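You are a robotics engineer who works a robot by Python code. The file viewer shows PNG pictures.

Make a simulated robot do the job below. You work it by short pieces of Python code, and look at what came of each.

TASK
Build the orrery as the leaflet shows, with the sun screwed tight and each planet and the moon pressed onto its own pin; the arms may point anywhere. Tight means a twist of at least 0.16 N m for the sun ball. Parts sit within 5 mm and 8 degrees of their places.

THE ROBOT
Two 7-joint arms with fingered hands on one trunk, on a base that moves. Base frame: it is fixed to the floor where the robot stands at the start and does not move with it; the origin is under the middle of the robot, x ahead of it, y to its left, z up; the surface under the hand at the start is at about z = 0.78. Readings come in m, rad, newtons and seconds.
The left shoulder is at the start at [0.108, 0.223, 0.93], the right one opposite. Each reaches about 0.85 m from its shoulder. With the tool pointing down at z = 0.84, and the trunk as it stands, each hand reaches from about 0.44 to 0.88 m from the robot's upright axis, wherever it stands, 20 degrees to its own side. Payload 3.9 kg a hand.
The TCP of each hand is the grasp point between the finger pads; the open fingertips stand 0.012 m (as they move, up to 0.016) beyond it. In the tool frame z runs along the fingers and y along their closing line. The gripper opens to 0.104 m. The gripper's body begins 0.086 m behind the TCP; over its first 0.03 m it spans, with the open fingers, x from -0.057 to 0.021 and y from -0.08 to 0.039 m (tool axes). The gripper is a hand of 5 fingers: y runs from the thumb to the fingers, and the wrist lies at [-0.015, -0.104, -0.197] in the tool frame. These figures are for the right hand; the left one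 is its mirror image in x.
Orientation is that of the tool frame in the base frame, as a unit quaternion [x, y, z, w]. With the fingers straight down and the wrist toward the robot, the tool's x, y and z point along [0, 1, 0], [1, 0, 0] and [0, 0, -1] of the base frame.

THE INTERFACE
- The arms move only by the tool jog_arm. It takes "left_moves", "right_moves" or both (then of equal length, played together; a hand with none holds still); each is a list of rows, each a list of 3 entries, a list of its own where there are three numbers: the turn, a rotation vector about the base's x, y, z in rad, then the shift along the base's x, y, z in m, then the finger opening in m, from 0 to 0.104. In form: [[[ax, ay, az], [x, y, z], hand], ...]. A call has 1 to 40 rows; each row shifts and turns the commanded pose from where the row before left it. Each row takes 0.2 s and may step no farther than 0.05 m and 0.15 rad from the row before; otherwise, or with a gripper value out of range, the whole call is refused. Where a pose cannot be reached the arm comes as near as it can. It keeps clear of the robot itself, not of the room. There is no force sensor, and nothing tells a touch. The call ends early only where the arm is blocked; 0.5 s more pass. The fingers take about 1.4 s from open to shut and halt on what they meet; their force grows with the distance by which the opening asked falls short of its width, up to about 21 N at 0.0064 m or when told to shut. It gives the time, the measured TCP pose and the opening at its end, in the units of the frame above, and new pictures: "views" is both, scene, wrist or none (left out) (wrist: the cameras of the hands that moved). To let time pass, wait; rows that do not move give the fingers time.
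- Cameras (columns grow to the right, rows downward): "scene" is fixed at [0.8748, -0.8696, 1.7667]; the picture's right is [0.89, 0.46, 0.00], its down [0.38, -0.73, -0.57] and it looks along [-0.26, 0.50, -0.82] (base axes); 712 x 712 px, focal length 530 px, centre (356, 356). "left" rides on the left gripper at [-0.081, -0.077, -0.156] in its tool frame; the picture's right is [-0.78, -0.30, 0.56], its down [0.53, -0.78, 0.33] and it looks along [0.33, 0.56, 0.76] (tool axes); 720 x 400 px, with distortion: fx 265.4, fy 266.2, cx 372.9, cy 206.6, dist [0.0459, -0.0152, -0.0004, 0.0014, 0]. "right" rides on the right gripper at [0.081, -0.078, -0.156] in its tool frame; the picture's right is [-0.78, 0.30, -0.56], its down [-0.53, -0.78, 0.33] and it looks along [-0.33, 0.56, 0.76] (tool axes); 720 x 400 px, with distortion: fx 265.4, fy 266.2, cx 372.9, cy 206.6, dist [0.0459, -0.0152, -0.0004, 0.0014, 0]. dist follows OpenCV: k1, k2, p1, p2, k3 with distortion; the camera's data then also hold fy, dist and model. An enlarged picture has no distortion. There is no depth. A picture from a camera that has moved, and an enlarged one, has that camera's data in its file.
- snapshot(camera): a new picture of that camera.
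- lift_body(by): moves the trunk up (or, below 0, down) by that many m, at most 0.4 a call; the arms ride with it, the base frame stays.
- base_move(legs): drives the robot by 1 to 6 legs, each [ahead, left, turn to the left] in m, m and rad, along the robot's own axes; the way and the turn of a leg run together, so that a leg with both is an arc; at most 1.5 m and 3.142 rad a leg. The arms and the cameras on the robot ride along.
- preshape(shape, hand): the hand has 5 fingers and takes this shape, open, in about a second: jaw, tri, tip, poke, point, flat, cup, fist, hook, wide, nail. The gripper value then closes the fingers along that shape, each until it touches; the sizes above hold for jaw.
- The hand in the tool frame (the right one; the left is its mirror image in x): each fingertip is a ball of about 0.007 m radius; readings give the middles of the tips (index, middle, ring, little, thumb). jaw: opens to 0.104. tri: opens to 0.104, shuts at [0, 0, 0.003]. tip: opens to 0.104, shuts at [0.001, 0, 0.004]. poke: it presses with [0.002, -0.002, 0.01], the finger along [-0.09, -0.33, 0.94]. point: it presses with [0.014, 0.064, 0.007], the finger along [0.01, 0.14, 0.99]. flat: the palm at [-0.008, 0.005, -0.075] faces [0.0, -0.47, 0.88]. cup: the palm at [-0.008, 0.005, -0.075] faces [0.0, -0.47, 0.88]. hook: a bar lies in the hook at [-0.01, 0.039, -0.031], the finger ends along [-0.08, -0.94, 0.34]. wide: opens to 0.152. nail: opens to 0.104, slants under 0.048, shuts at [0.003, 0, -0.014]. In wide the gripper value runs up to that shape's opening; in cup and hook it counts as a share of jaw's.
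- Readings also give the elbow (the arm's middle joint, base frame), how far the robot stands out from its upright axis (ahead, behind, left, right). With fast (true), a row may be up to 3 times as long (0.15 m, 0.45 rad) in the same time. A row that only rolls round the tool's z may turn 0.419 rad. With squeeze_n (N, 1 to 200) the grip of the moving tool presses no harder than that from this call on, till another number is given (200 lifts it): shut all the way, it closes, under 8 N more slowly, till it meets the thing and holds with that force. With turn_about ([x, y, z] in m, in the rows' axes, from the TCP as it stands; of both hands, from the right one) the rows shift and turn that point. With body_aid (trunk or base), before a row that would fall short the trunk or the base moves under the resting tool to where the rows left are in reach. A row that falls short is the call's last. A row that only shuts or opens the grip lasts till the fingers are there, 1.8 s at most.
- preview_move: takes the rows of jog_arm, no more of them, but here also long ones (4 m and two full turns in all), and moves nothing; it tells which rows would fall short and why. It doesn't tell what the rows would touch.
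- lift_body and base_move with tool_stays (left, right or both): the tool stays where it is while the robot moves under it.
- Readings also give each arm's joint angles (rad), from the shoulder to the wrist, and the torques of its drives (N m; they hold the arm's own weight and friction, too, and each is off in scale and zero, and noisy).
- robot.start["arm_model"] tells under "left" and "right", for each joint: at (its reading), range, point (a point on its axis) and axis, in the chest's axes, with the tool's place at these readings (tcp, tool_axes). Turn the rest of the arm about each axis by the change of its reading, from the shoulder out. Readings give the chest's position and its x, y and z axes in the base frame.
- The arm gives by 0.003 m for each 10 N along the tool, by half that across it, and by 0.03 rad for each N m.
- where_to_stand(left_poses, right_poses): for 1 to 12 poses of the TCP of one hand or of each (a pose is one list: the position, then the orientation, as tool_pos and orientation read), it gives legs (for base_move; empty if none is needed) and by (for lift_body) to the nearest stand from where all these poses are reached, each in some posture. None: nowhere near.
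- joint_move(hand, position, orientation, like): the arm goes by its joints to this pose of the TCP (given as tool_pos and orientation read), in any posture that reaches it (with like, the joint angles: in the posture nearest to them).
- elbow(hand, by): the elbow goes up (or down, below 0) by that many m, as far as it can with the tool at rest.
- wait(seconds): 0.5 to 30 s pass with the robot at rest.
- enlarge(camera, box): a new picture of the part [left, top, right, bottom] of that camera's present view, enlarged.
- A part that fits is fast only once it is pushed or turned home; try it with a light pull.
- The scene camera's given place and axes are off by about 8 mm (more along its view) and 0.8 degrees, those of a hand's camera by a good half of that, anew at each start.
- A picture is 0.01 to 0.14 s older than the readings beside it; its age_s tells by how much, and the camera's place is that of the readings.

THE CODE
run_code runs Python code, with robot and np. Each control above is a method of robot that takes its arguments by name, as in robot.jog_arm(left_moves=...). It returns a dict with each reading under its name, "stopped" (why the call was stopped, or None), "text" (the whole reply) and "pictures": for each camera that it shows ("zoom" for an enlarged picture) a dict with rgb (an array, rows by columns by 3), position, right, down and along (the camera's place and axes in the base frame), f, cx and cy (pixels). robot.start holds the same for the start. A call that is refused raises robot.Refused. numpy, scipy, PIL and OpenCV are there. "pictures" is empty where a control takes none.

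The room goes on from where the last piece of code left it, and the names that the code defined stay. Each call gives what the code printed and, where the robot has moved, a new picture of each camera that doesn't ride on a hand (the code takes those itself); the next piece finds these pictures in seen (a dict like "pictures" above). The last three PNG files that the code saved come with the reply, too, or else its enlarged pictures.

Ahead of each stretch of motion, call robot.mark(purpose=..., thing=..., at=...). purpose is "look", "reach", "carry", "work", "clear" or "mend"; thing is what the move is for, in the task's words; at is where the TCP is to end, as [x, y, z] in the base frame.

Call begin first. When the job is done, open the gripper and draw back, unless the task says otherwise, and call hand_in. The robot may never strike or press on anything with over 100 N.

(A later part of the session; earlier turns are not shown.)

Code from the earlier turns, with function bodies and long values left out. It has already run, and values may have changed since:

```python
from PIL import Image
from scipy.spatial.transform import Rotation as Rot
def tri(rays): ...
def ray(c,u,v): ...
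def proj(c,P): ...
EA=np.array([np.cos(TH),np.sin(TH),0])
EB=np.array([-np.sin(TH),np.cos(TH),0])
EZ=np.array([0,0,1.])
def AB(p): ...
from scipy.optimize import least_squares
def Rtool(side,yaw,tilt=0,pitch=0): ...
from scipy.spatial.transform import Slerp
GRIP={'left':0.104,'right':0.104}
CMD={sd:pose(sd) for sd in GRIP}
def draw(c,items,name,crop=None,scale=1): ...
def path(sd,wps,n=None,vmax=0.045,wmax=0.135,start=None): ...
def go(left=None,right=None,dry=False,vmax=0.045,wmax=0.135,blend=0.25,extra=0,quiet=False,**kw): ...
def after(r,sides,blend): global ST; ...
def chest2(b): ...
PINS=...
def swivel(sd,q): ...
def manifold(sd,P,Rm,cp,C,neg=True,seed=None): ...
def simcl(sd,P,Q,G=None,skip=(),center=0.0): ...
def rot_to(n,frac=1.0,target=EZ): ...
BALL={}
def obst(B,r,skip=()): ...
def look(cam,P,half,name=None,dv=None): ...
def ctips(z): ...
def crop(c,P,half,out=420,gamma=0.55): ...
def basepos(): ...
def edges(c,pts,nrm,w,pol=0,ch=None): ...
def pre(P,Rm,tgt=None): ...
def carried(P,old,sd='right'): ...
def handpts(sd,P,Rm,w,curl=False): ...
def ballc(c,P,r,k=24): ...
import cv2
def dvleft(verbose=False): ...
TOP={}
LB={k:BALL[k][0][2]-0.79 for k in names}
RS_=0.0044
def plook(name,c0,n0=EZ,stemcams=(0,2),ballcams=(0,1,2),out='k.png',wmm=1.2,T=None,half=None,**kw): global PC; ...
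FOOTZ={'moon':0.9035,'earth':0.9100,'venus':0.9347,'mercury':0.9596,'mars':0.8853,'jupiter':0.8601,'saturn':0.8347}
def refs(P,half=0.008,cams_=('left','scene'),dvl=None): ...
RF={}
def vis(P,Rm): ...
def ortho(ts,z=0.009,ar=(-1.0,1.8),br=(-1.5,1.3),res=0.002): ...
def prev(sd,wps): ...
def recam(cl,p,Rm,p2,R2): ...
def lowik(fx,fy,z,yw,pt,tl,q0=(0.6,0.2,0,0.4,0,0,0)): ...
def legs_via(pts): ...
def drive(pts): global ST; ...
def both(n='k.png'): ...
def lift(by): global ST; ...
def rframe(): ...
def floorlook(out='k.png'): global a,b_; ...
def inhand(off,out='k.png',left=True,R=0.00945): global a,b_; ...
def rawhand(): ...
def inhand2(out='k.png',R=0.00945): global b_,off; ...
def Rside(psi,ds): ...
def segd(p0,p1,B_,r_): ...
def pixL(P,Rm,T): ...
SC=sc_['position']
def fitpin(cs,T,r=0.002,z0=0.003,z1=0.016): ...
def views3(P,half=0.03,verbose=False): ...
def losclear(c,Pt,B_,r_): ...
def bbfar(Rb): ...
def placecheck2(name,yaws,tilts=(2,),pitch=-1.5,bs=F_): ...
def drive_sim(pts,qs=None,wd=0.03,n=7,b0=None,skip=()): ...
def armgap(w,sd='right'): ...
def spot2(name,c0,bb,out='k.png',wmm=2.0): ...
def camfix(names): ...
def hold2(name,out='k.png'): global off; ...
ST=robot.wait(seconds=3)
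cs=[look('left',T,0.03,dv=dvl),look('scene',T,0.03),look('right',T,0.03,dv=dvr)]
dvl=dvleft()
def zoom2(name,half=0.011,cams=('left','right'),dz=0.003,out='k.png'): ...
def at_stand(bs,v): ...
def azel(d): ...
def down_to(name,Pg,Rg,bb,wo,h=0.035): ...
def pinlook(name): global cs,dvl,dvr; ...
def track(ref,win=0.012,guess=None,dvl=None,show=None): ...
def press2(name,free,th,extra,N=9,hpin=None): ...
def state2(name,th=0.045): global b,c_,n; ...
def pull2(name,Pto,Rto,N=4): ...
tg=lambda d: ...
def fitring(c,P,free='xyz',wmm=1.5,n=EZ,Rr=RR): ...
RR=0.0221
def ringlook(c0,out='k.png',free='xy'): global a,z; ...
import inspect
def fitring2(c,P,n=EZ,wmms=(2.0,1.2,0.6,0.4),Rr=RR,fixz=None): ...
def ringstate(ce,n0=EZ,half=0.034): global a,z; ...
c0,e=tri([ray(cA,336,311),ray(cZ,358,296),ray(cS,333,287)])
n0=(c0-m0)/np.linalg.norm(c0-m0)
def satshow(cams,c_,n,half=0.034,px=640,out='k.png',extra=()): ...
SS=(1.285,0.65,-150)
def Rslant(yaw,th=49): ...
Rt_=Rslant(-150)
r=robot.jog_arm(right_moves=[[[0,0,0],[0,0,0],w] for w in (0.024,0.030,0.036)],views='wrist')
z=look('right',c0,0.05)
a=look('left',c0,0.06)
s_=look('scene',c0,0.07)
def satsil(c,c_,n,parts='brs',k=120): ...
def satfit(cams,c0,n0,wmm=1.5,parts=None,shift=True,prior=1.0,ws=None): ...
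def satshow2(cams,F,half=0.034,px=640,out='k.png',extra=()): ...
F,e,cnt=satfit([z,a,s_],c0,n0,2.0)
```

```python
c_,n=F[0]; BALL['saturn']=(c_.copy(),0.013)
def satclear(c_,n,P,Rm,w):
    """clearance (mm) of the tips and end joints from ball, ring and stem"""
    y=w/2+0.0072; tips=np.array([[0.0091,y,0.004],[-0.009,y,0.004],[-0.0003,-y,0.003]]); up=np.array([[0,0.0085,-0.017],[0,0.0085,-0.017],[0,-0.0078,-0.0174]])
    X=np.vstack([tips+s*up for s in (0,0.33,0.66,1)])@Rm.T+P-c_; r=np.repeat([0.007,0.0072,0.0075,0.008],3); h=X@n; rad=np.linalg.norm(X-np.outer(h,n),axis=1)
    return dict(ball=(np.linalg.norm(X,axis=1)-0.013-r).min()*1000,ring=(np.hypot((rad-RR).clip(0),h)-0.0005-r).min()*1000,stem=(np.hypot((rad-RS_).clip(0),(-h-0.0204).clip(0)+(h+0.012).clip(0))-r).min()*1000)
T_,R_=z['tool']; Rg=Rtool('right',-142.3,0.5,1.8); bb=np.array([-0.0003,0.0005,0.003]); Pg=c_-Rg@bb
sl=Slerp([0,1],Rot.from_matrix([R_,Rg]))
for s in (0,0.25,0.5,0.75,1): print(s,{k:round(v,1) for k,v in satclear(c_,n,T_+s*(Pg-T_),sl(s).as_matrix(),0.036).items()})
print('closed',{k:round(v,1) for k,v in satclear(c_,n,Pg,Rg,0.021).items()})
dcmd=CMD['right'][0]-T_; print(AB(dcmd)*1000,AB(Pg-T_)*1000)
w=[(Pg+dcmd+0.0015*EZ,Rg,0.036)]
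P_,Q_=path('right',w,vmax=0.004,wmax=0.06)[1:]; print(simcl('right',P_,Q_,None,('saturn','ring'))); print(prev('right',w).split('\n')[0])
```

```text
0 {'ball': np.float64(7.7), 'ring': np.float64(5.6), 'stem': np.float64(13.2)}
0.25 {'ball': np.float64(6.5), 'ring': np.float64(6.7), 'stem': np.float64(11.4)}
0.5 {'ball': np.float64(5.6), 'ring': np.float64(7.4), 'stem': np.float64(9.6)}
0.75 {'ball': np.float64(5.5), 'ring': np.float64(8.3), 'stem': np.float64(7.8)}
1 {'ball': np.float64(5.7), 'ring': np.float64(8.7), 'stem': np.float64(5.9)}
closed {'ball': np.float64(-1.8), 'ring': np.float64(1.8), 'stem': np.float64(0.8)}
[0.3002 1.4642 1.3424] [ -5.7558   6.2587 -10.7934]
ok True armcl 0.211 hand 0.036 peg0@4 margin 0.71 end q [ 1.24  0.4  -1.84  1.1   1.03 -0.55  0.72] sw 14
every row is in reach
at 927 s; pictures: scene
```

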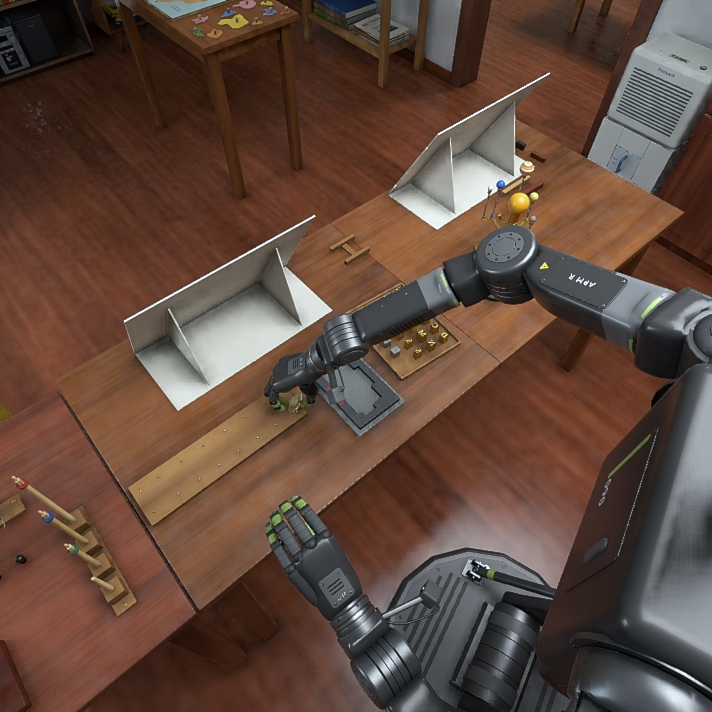

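```python
robot.mark(purpose='mend',thing='Saturn',at=Pg.tolist())
go(right=[(Pg+dcmd*[1,1,0]+0.0004*EZ,Rg,0.036)],vmax=0.004,wmax=0.06,blend=0)
def satlook(c0,n0,wmm=2.0,cams=('right','left','scene'),half=0.034,parts=None):
    global z,CS
    CS=[look(k,c0,0.05) for k in cams]; z=CS[0]; F,e,cnt=satfit(CS,c0,n0,wmm,parts); c_,n=F[0]; T_,R_=z['tool']; tt=np.array(ST['right_fingertips'])[[0,1,4]]; o_=R_.T@(c_-T_); nt=R_.T@n
    print('t %.1f'%ST['clock'],AB(c_),'n',AB(n).round(3),'res %.2f'%e,'| in tool',(o_*1000).round(1),'axis: th %.1f side %.1f'%(np.degrees(np.arctan2(nt[1],-nt[2])),np.degrees(np.arcsin(nt[0]))),'| tips',(tt*1000).round(1).tolist(),'dist',(np.linalg.norm(tt-o_,axis=1)*1000).round(1),'w',ST['right_width'])
    satshow2(CS,F,half,extra=list(ctips(z)[[0,1,4]])); return c_,n,o_,nt
c_,n,o_,nt=satlook(c_,n)
```

```text
t 928.2
 right [ 0.6467 -0.2138  0.8099] w 0.0356 err mm [ 1.1 -2.   0.4] deg [-0.1 -0.1 -0. ] el [0.86 0.08 1.15] cl 0.195 q [ 1.23  0.4  -1.82  1.1   1.   -0.56  0.74]
t 928.2 [ 0.6441 -0.2123  0.8061] n [-0.606 -0.465  0.645] res 0.08 | in tool [-0.1  1.3  3. ] axis: th 48.0 side 0.2 | tips [[9.2, 25.3, 4.2], [-8.9, 25.3, 3.7], [-0.8, -26.4, 2.8]] dist [25.7 25.6 27.7] w 0.0356
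at 928 s; pictures: scene, k.png
```

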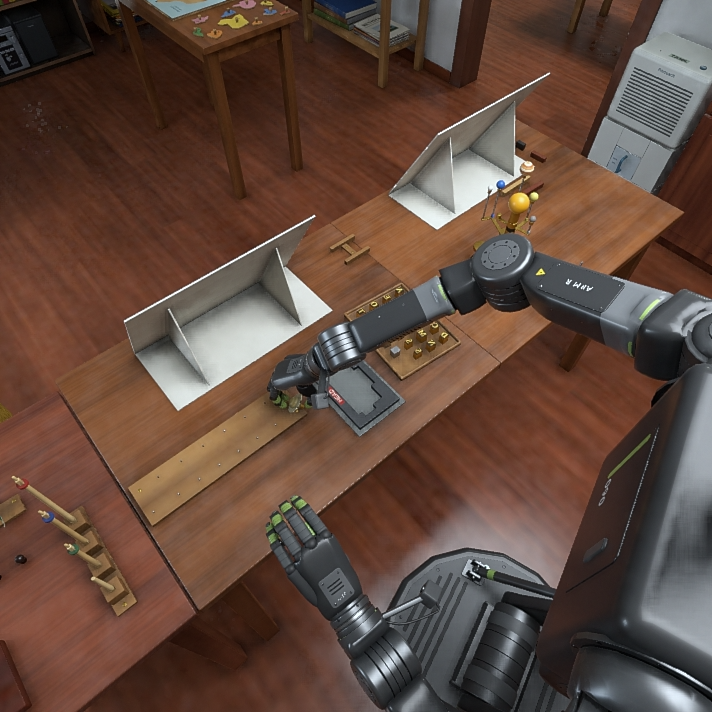

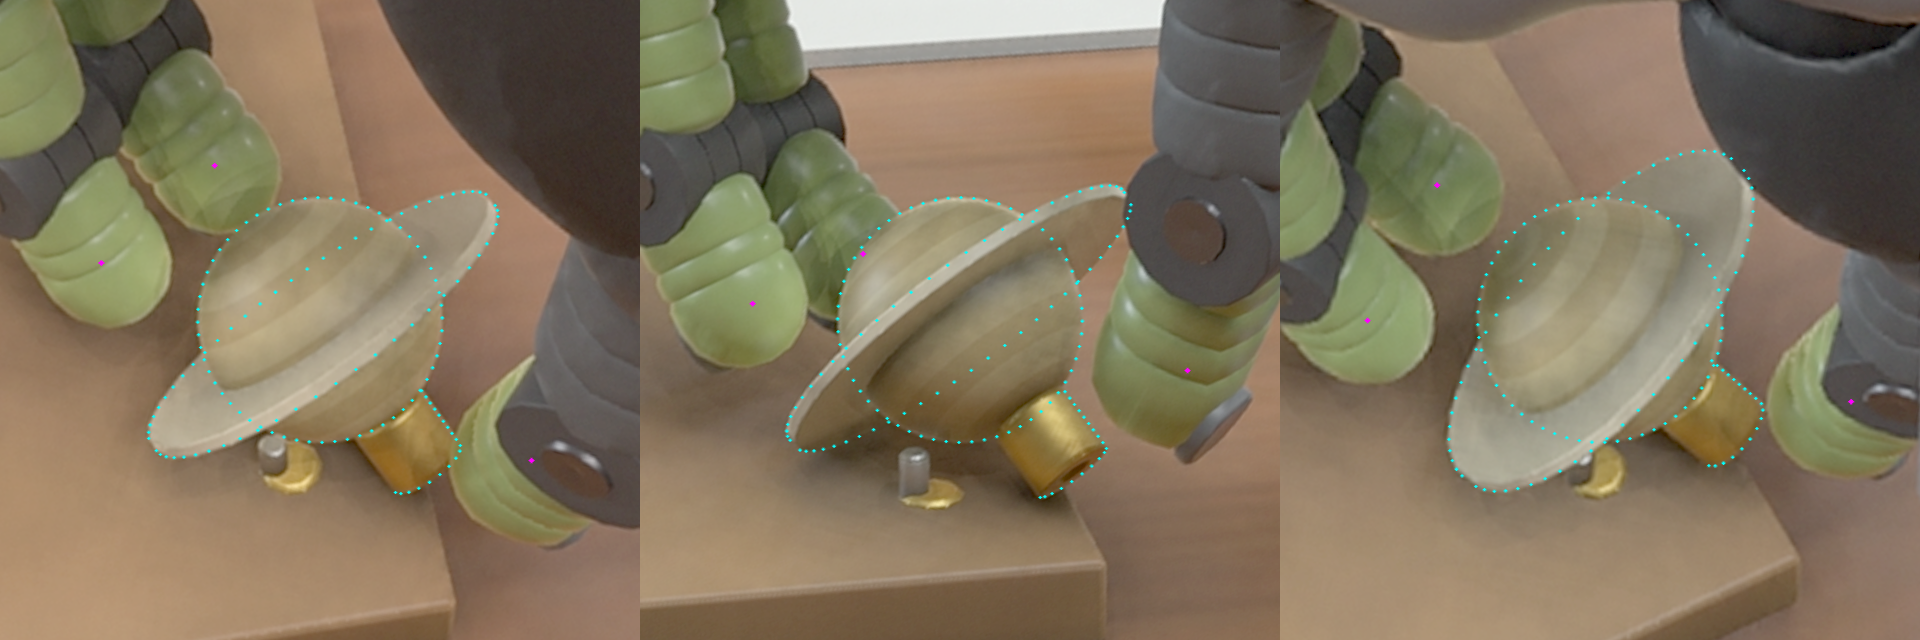

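```python
P,Rm=CMD['right']; sh=Rm@np.array([0,0.0007,0.0])
r=robot.jog_arm(right_moves=[[[0,0,0],sh.tolist(),0.031],[[0,0,0],[0,0,0],0.0]],views='wrist',squeeze_n=4); GRIP['right']=0.0; CMD['right']=(P+sh,Rm); after(r,['right'],0)
c_,n,o_,nt=satlook(c_,n)
```

```text
t 930.0
 right [ 0.6456 -0.2135  0.8089] w 0.0159 err mm [ 0.5 -1.3 -0.6] deg [-0.  -0.1 -0. ] el [0.86 0.08 1.15] cl 0.196 q [ 1.23  0.4  -1.82  1.1   1.   -0.56  0.73]
t 930.0 [ 0.6433 -0.2124  0.8066] n [-0.601 -0.488  0.633] res 0.11 | in tool [-0.7 -0.8  2.5] axis: th 49.0 side 1.4 | tips [[9.2, 14.8, 4.5], [-9.6, 15.8, 4.3], [0.5, -17.9, 3.3]] dist [18.6 18.9 17.2] w 0.0159
at 930 s; pictures: scene, k.png
```

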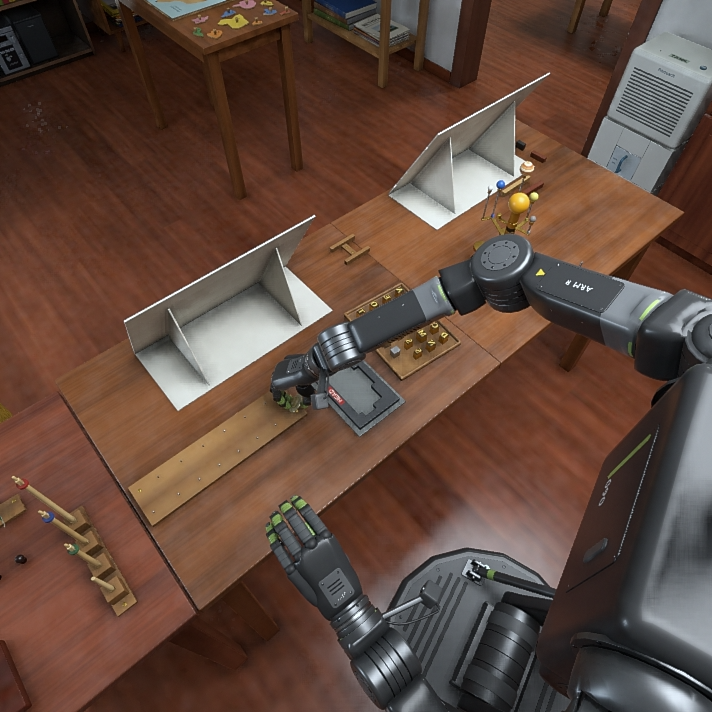

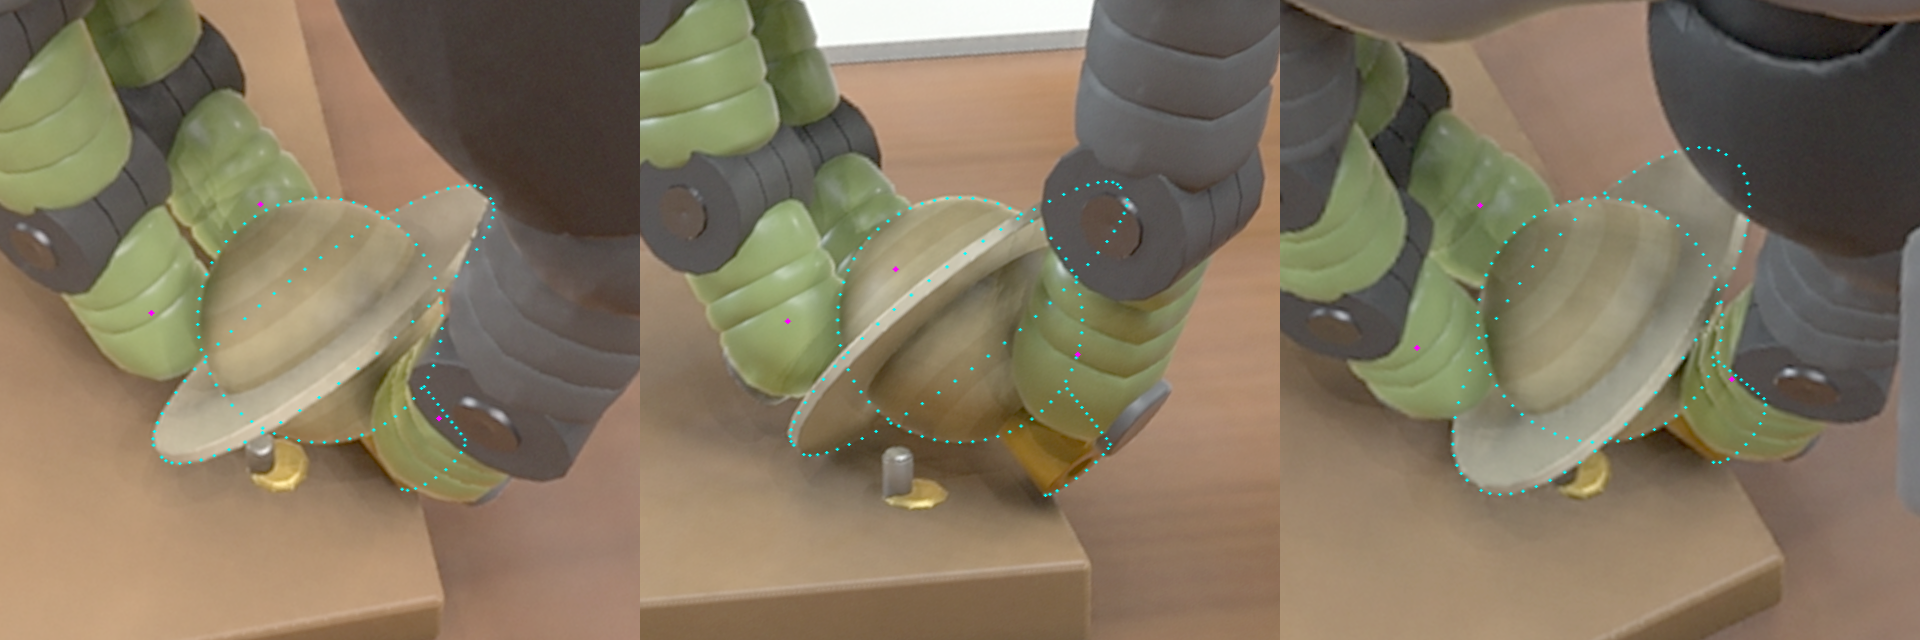

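```python
BALL.pop('saturn',None); PINS.pop('ring',None)
P,Rm=CMD['right']; old=CMD['right']; o0,nt0=o_.copy(),nt.copy()
robot.mark(purpose='carry',thing='Saturn',at=(TOP['saturn']+0.025*EZ).tolist())
go(right=[(P+0.012*EZ,Rm,0.0)],vmax=0.004,blend=0)
c_,n,o_,nt=satlook(carried(c_,old)-0.001*EZ,n)
```

```text
t 931.2
 right [ 0.646  -0.2142  0.8216] w 0.0159 err mm [ 0.9 -2.   0.1] deg [-0.  -0.1 -0. ] el [0.86 0.09 1.16] cl 0.189 q [ 1.25  0.41 -1.81  1.13  1.   -0.58  0.73]
t 931.2 [ 0.6453 -0.2124  0.8191] n [-0.608 -0.485  0.629] res 0.10 | in tool [-0.4 -1.2  2.4] axis: th 49.3 side 1.0 | tips [[9.5, 13.7, 4.6], [-9.6, 15.8, 4.3], [-0.3, -19.6, 2.4]] dist [18.1 19.4 18.4] w 0.0159
at 931 s; pictures: scene, k.png
```

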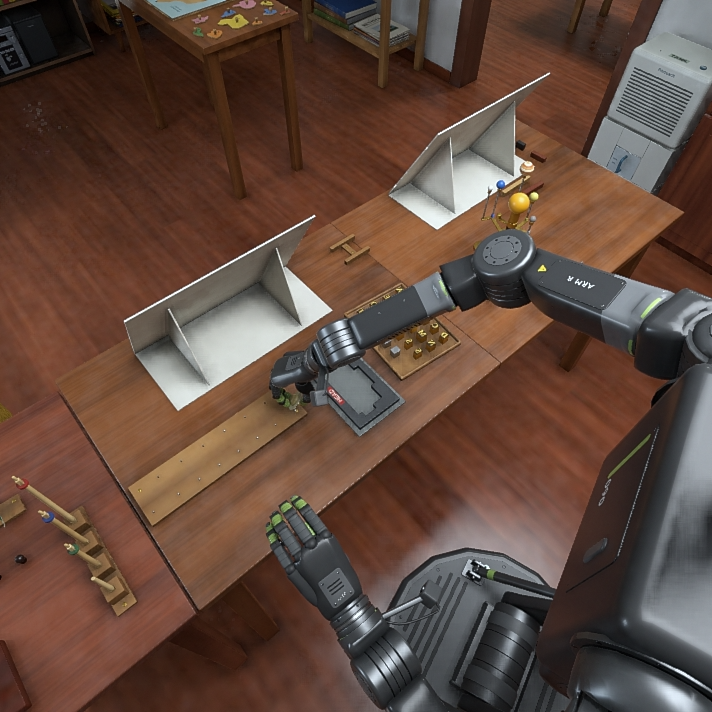

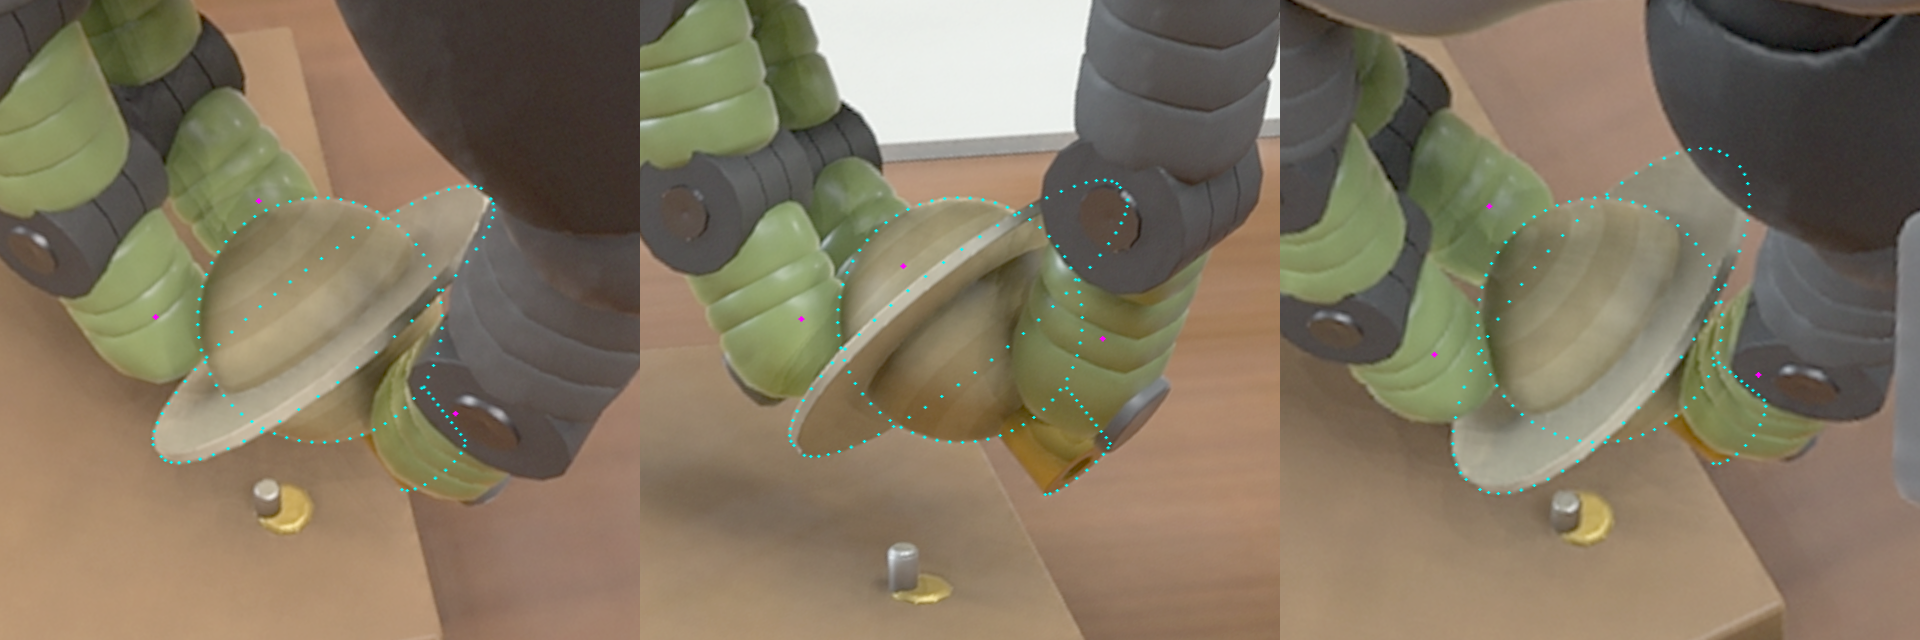

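```python
OFF,NT=o_.copy(),nt.copy()
def Rup(yaw):
    R_=Rslant(yaw); return rot_to(R_@NT)@R_
for yaw in (-105,-115,-125):
    Rn=Rup(yaw); ct=TOP['saturn']+np.array([0,0,0.10])-0.025*EA; Pt=ct-Rn@OFF
    P1,R1=pre(Pt,Rn,SS); P,Rm=CMD['right']; sl=Slerp([0,1],Rot.from_matrix([Rm,R1]))
    w=[(P+0.06*EZ,sl(0.05).as_matrix(),0.0),(P+0.45*(P1-P)*[1,1,0]+0.20*EZ,sl(0.5).as_matrix(),0.0),(P1,R1,0.0)]
    rows,P_,Q_=path('right',w,vmax=0.03,wmax=0.09); print(yaw,AB(P1),len(rows),simcl('right',P_,Q_,[0.02]*len(P_)),'gap %.3f'%armgap(w))
    print('   ',robot.preview_move(right_moves=rows)['text'].split('\n')[0])
print(basepos(),AB(CMD['left'][0]))
```

```text
-105 [ 0.7478 -0.3086  1.0893] 14 ok True armcl 0.214 hand 0.057 peg0@0 margin 0.60 end q [ 0.99  0.7  -1.23  1.91 -0.02 -0.36  1.17] sw -15 gap 0.141
    every row is in reach
-115 [ 0.7479 -0.3088  1.0893] 14 ok True armcl 0.214 hand 0.057 peg0@0 margin 0.52 end q [ 1.03  0.67 -1.33  1.99 -0.23 -0.65  1.4 ] sw -11 gap 0.138
    every row is in reach
-125 [ 0.748  -0.3089  1.0893] 14 ok True armcl 0.214 hand 0.057 peg0@0 margin 0.49 end q [ 1.12  0.6  -1.46  2.03 -0.31 -0.96  1.52] sw -5 gap 0.114
    every row is in reach
[ 1.2435 -0.1437  0.    ] [ 0.8973 -0.3771  0.9952]
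at 931 s; pictures: scene
```

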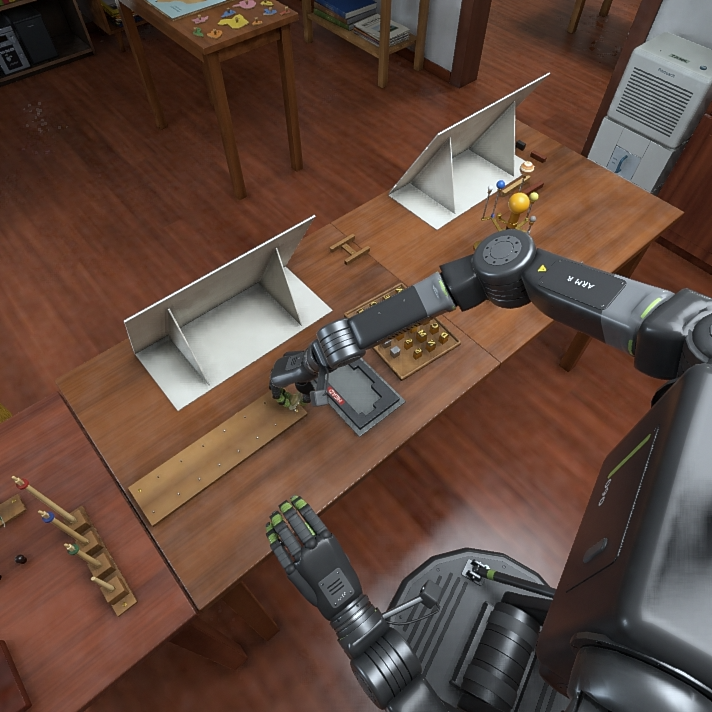

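```python
Rn=Rup(-118); ct=TOP['saturn']+np.array([0,0,0.10])-0.025*EA; Pt=ct-Rn@OFF
P1,R1=pre(Pt,Rn,SS); P,Rm=CMD['right']; sl=Slerp([0,1],Rot.from_matrix([Rm,R1]))
w=[(P+0.06*EZ,sl(0.05).as_matrix(),0.0),(P+0.45*(P1-P)*[1,1,0]+0.20*EZ,sl(0.5).as_matrix(),0.0),(P1,R1,0.0)]
go(right=w,vmax=0.024,wmax=0.07,blend=0)
def held(cams=('right','left'),wmm=2.0):
    z_=look('right',CMD['right'][0],0.03); T_,R_=z_['tool']; return satlook(T_+R_@OFF,R_@NT,wmm,cams)
c_,n,o_,nt=held(('right','scene'))
drive_sim([SS],wd=0.02)
```

```text
t 935.6
 right [ 0.748  -0.3108  1.0892] w 0.0154 err mm [ 0.  -2.  -0.1] deg [-0.1 -0.2 -0.1] el [0.88 0.17 1.14] cl 0.309 q [ 1.07  0.65 -1.39  2.01 -0.26 -0.76  1.45]
t 935.6 [ 0.7451 -0.3102  1.0869] n [-0.034 -0.015  0.999] res 0.11 | in tool [-0.6 -0.1  3.4] axis: th 51.0 side 0.3 | tips [[9.5, 13.7, 4.6], [-9.6, 15.8, 4.3], [1.0, -19.4, 2.2]] dist [17.1 18.3 19.4] w 0.0154
   ('left', 'hand') (0.123, 'psaturn', [1.0, 0.34, 0.99])
   ('left', 'arm') (0.189, 'psaturn', [1.0, 0.34, 0.99])
   ('left', 'maxa') (1.582,)
   ('right', 'hand') (0.082, 'psaturn', [0.84, 0.38, 1.09])
   ('right', 'arm') (0.086, 'psaturn', [0.77, -0.11, 1.09])
   ('right', 'maxa') (1.229,)
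at 936 s; pictures: scene, k.png
```

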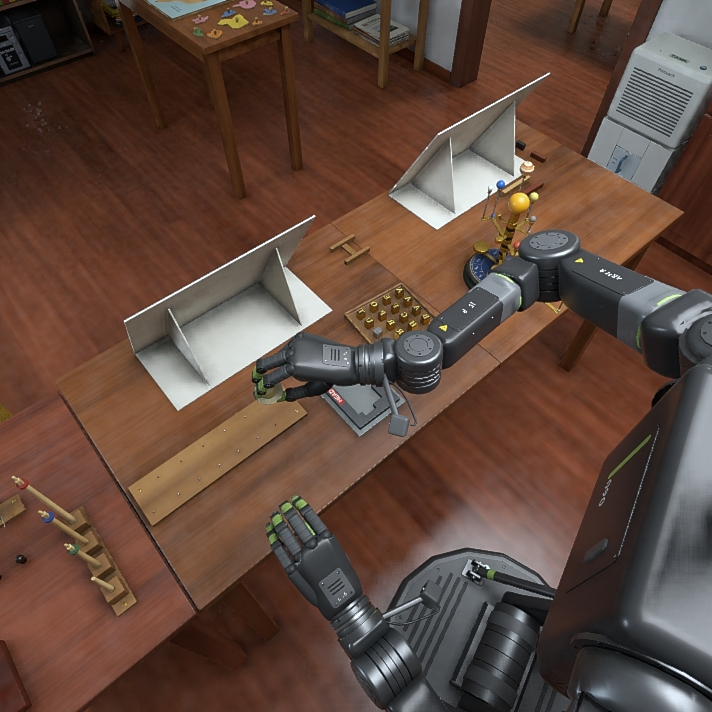

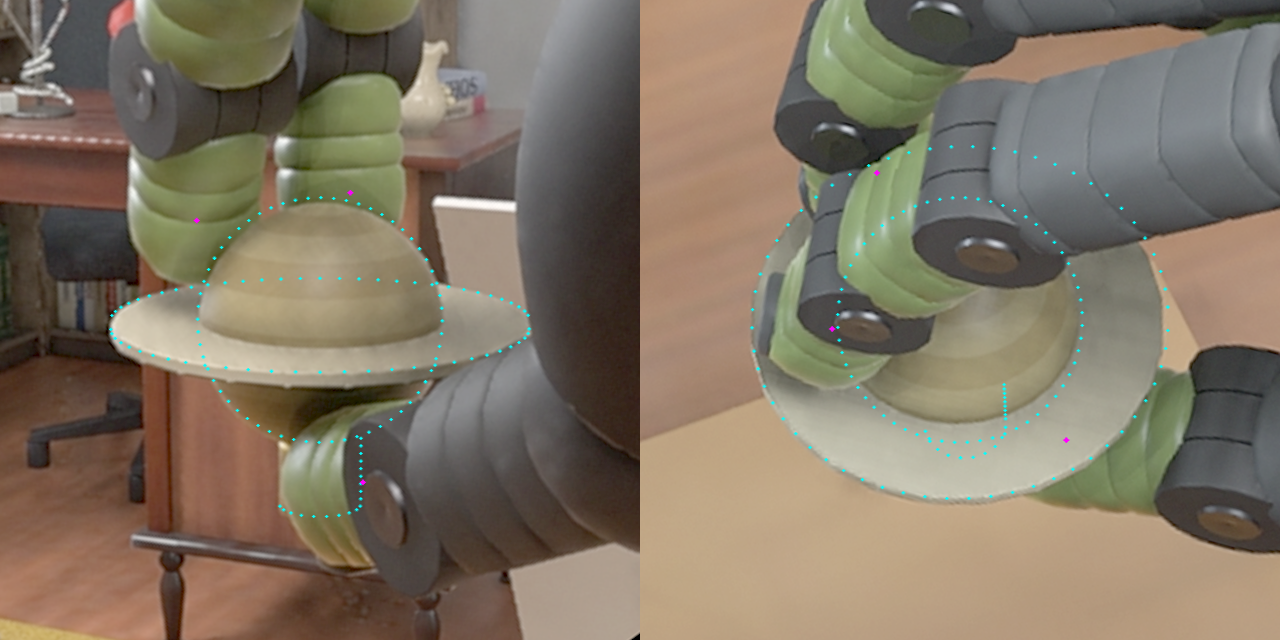

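```python
def drift(out='k.png'):
    z_=look('right',CMD['right'][0],0.03); T_,R_=z_['tool']; c0,n0=T_+R_@OFF,R_@NT; zz=look('right',c0,0.03)
    F,e,cnt=satfit([zz],c0,n0,1.2,['br'],prior=0.3); c1,n1=F[0]; v=c1-zz['position']; v/=np.linalg.norm(v); c2=c1+v*((c0-c1)@v)
    print('t %.1f'%ST['clock'],'across the ray mm',(R_.T@(c2-c0)*1000).round(2),'along %.2f'%((c1-c0)@v*1000),'axis change deg',np.degrees(R_.T@(n1-n0)).round(1),'res %.2f'%e,cnt,ST['right_width'])
    satshow2([zz,zz],[(c0,n0),(c1,n1)],0.028,760,out); return zz
zz1=drift()
```

```text
t 935.6 across the ray mm [0.35 0.18 0.1 ] along 1.28 axis change deg [ 0.1 -0.3 -0.3] res 0.06 [(0, 'b', 39), (0, 'r', 62)] 0.0154
at 936 s; pictures: k.png
```

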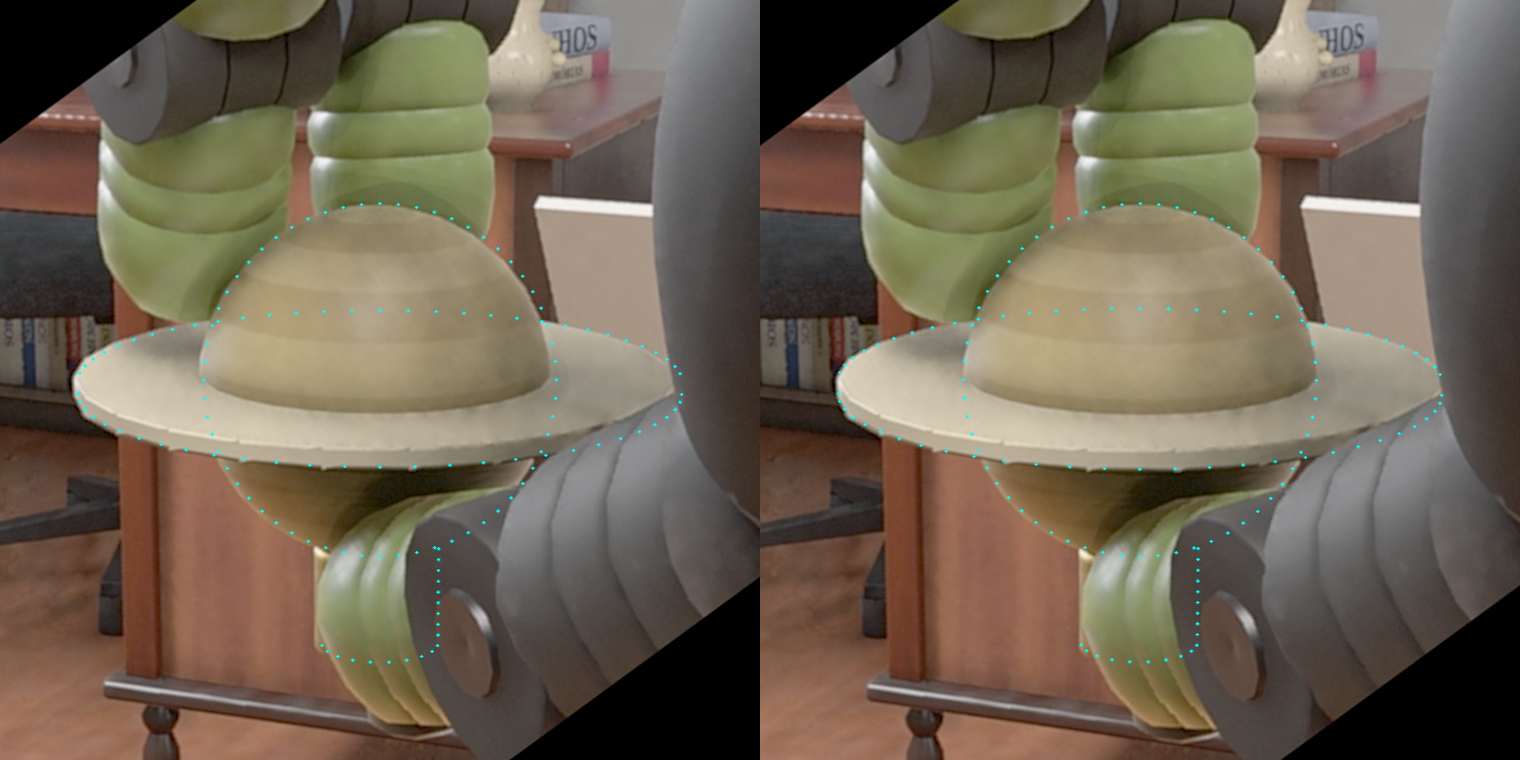

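```python
robot.mark(purpose='carry',thing='Saturn',at=(TOP['saturn']+0.025*EZ).tolist())
drive([SS]); print(AB(CMD['right'][0]))
zz2=drift('d.png')
pinlook('saturn')
```

```text
[[-0.356, -0.712, 0.224]] t 940.0 None base [1.2869 0.6443] h -150.1
[0.8376 0.3771 1.0888]
t 940.0 across the ray mm [-0.08  0.01 -0.05] along 0.61 axis change deg [-2.5  0.8  0.9] res 0.04 [(0, 'b', 52), (0, 'r', 56)] 0.0153
  left: 8 marks res 0.02 mm dv [ 0.3  0.3  1.1  1.3 -1.4  1.4]
  no landmarks
[(14, 1), (-72, 41), (40, 41)]
at 940 s; pictures: scene, d.png, k.png
```

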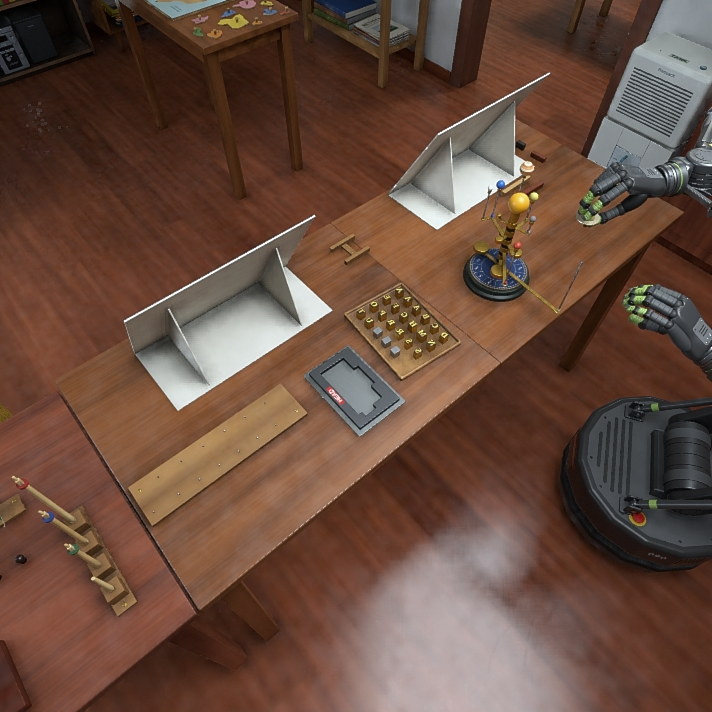

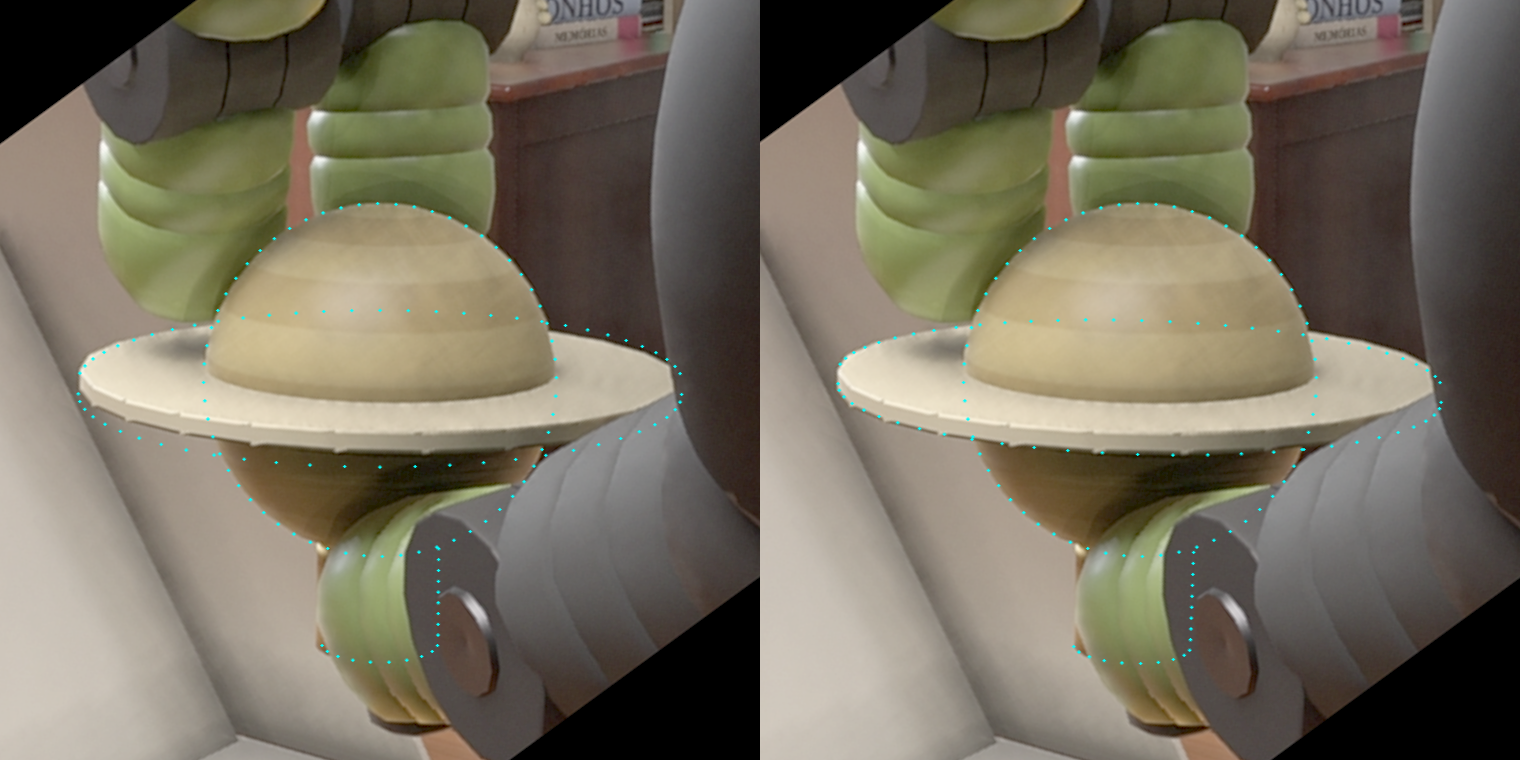

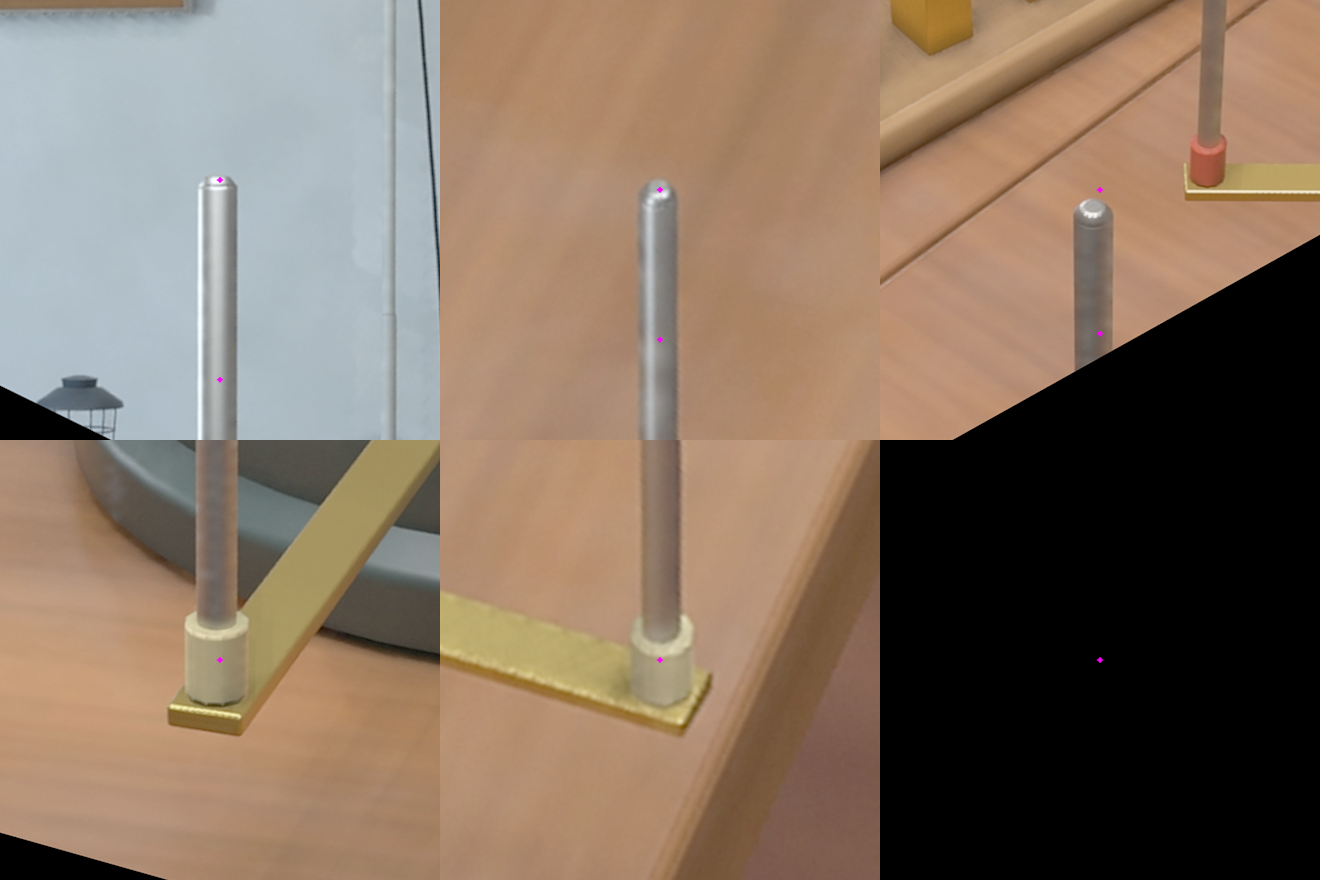

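```python
T=TOP['saturn']; cc=[crop(c,T-0.004*EZ,0.022,440) for c in cs[:2]]
T2,e=tri([ray(cc[0],217,176),ray(cc[1],218,188)]); print(AB(T2),AB(T2-T)*1000,e)
```

```text
[0.8627 0.3778 0.9871] [-0.0724 -0.2678  0.3561] [np.float64(1.0483272604402083e-05), np.float64(1.048327260435636e-05)]
at 940 s; pictures: none, as the robot has not moved
```

```python
TOP['saturn']=T2.copy()
RF['saturn']=refs(np.array([*T2[:2],FOOTZ['saturn']-0.004]),0.006,cams_=('left',),dvl=dvl)
src=inspect.getsource(satfit).replace('def satfit(','def satfitw(').replace("y[5:]*(300 if shift else 30000)","y[5:]*np.repeat(shift,2)")
exec(src)
def satworld(c0,n0,wmm=2.0,half=0.030,T=None,prior=0.5):
    global CS,PC
    T=TOP['saturn'] if T is None else T
    CS=[look('left',c0-0.008*EZ,0.04,dv=dvleft()),look('scene',c0-0.008*EZ,0.04),look('right',c0,0.035)]
    # the right camera gets its own offset, from where the ball sits in the tool
    zr=CS[2]; zr['position']=zr['position']+(c0-(zr['tool'][0]+zr['tool'][1]@OFF))
    F,e,cnt=satfitw(CS,c0,n0,wmm,['brs','brs','br'],shift=[30000,100],prior=prior); c_,n=F[0]; b=c_-LB['saturn']*n
    print('t %.1f'%ST['clock'],'saturn',AB(c_),'axis',AB(n).round(3),'mouth-pin mm',(AB(b-T)*1000).round(2),'res %.2f'%e,[x[2] for x in cnt],'w',ST['right_width'])
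    ims=[]
    for c,(p_,n_) in zip(CS,F): ims.append(draw(crop(c,p_-0.006*EZ,half,640),[*[Q[::2] for Q in satsil(c,p_,n_).values()],T+(p_-c_)],None))
    Image.fromarray(np.hstack(ims)).save('k.png'); return c_,n,b
T_,R_=zz2['tool']; F,e,cnt=satfit([zz2],T_+R_@OFF,R_@NT,1.2,['br'],prior=0.3); NT=R_.T@F[0][1]; print(AB(F[0][1]).round(3))
c_,n,b=satworld(T_+R_@OFF,R_@NT,3.0)
```

```text
[-0.053 -0.     0.999]
t 940.0 saturn [0.8352 0.3766 1.0862] axis [-0.046 -0.012  0.999] mouth-pin mm [-26.63  -0.94  78.76] res 0.09 [37, 39, 28, 0, 44, 25, 55, 63] w 0.0153
at 940 s; pictures: k.png
```

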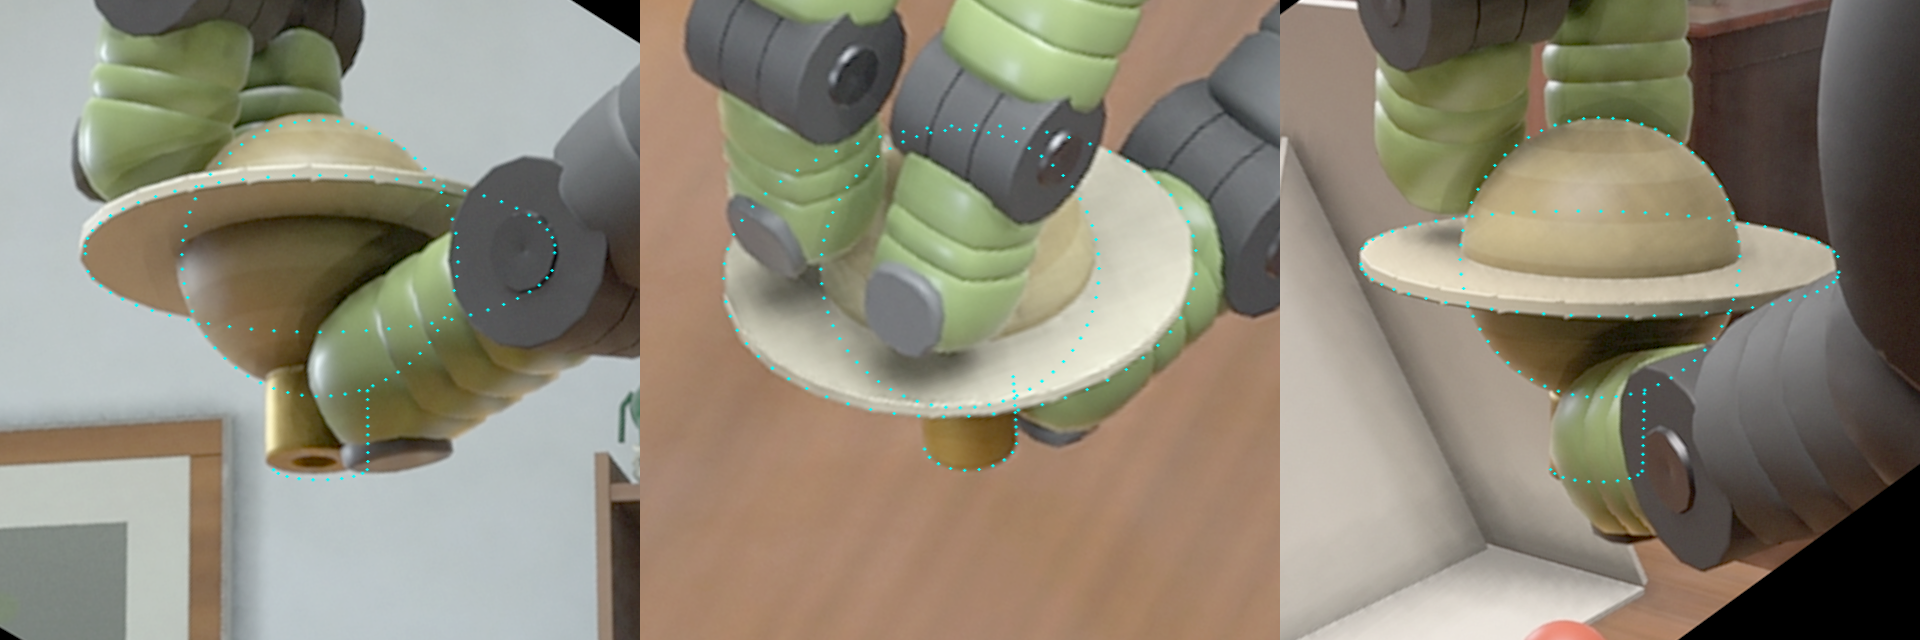

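```python
old=CMD['right']; P,Rm=old; n_est=(n+R_@NT)/2; n_est/=np.linalg.norm(n_est); Rc=rot_to(n_est); T=TOP['saturn']
tg=lambda dz:(T+dz*EZ+Rc@(P-b),Rc@Rm,0.0)
w=[tg(0.035),tg(0.006)]
rows,P_,Q_=path('right',w,vmax=0.015); print(simcl('right',P_,Q_,[0.02]*len(P_),('psaturn',)),'gap %.3f'%armgap(w+[tg(-0.03)]),prev('right',w+[tg(-0.03)]).split('\n')[0])
go(right=w,vmax=0.015,wmax=0.06,blend=0)
c_,n,b=satworld(carried(c_,old),Rc@n_est,2.0)
```

```text
ok True armcl 0.403 hand 0.109 BmarsF@6 margin 0.50 end q [ 0.85  0.6  -1.4   1.94 -0.61 -0.74  1.55] sw -9 gap 0.094 every row is in reach
t 941.8
 right [0.8683 0.3797 1.0159] w 0.0153 err mm [ 2.9  1.5 -0.1] deg [-0.1 -0.2 -0. ] el [0.9  0.88 1.08] cl 0.423 q [ 0.85  0.6  -1.39  1.95 -0.6  -0.75  1.53]
t 941.8 saturn [0.8638 0.3793 1.0141] axis [0.002 0.006 1.   ] mouth-pin mm [1.04 1.34 6.65] res 0.10 [52, 25, 27, 0, 55, 21, 52, 52] w 0.0153
at 942 s; pictures: scene, k.png
```

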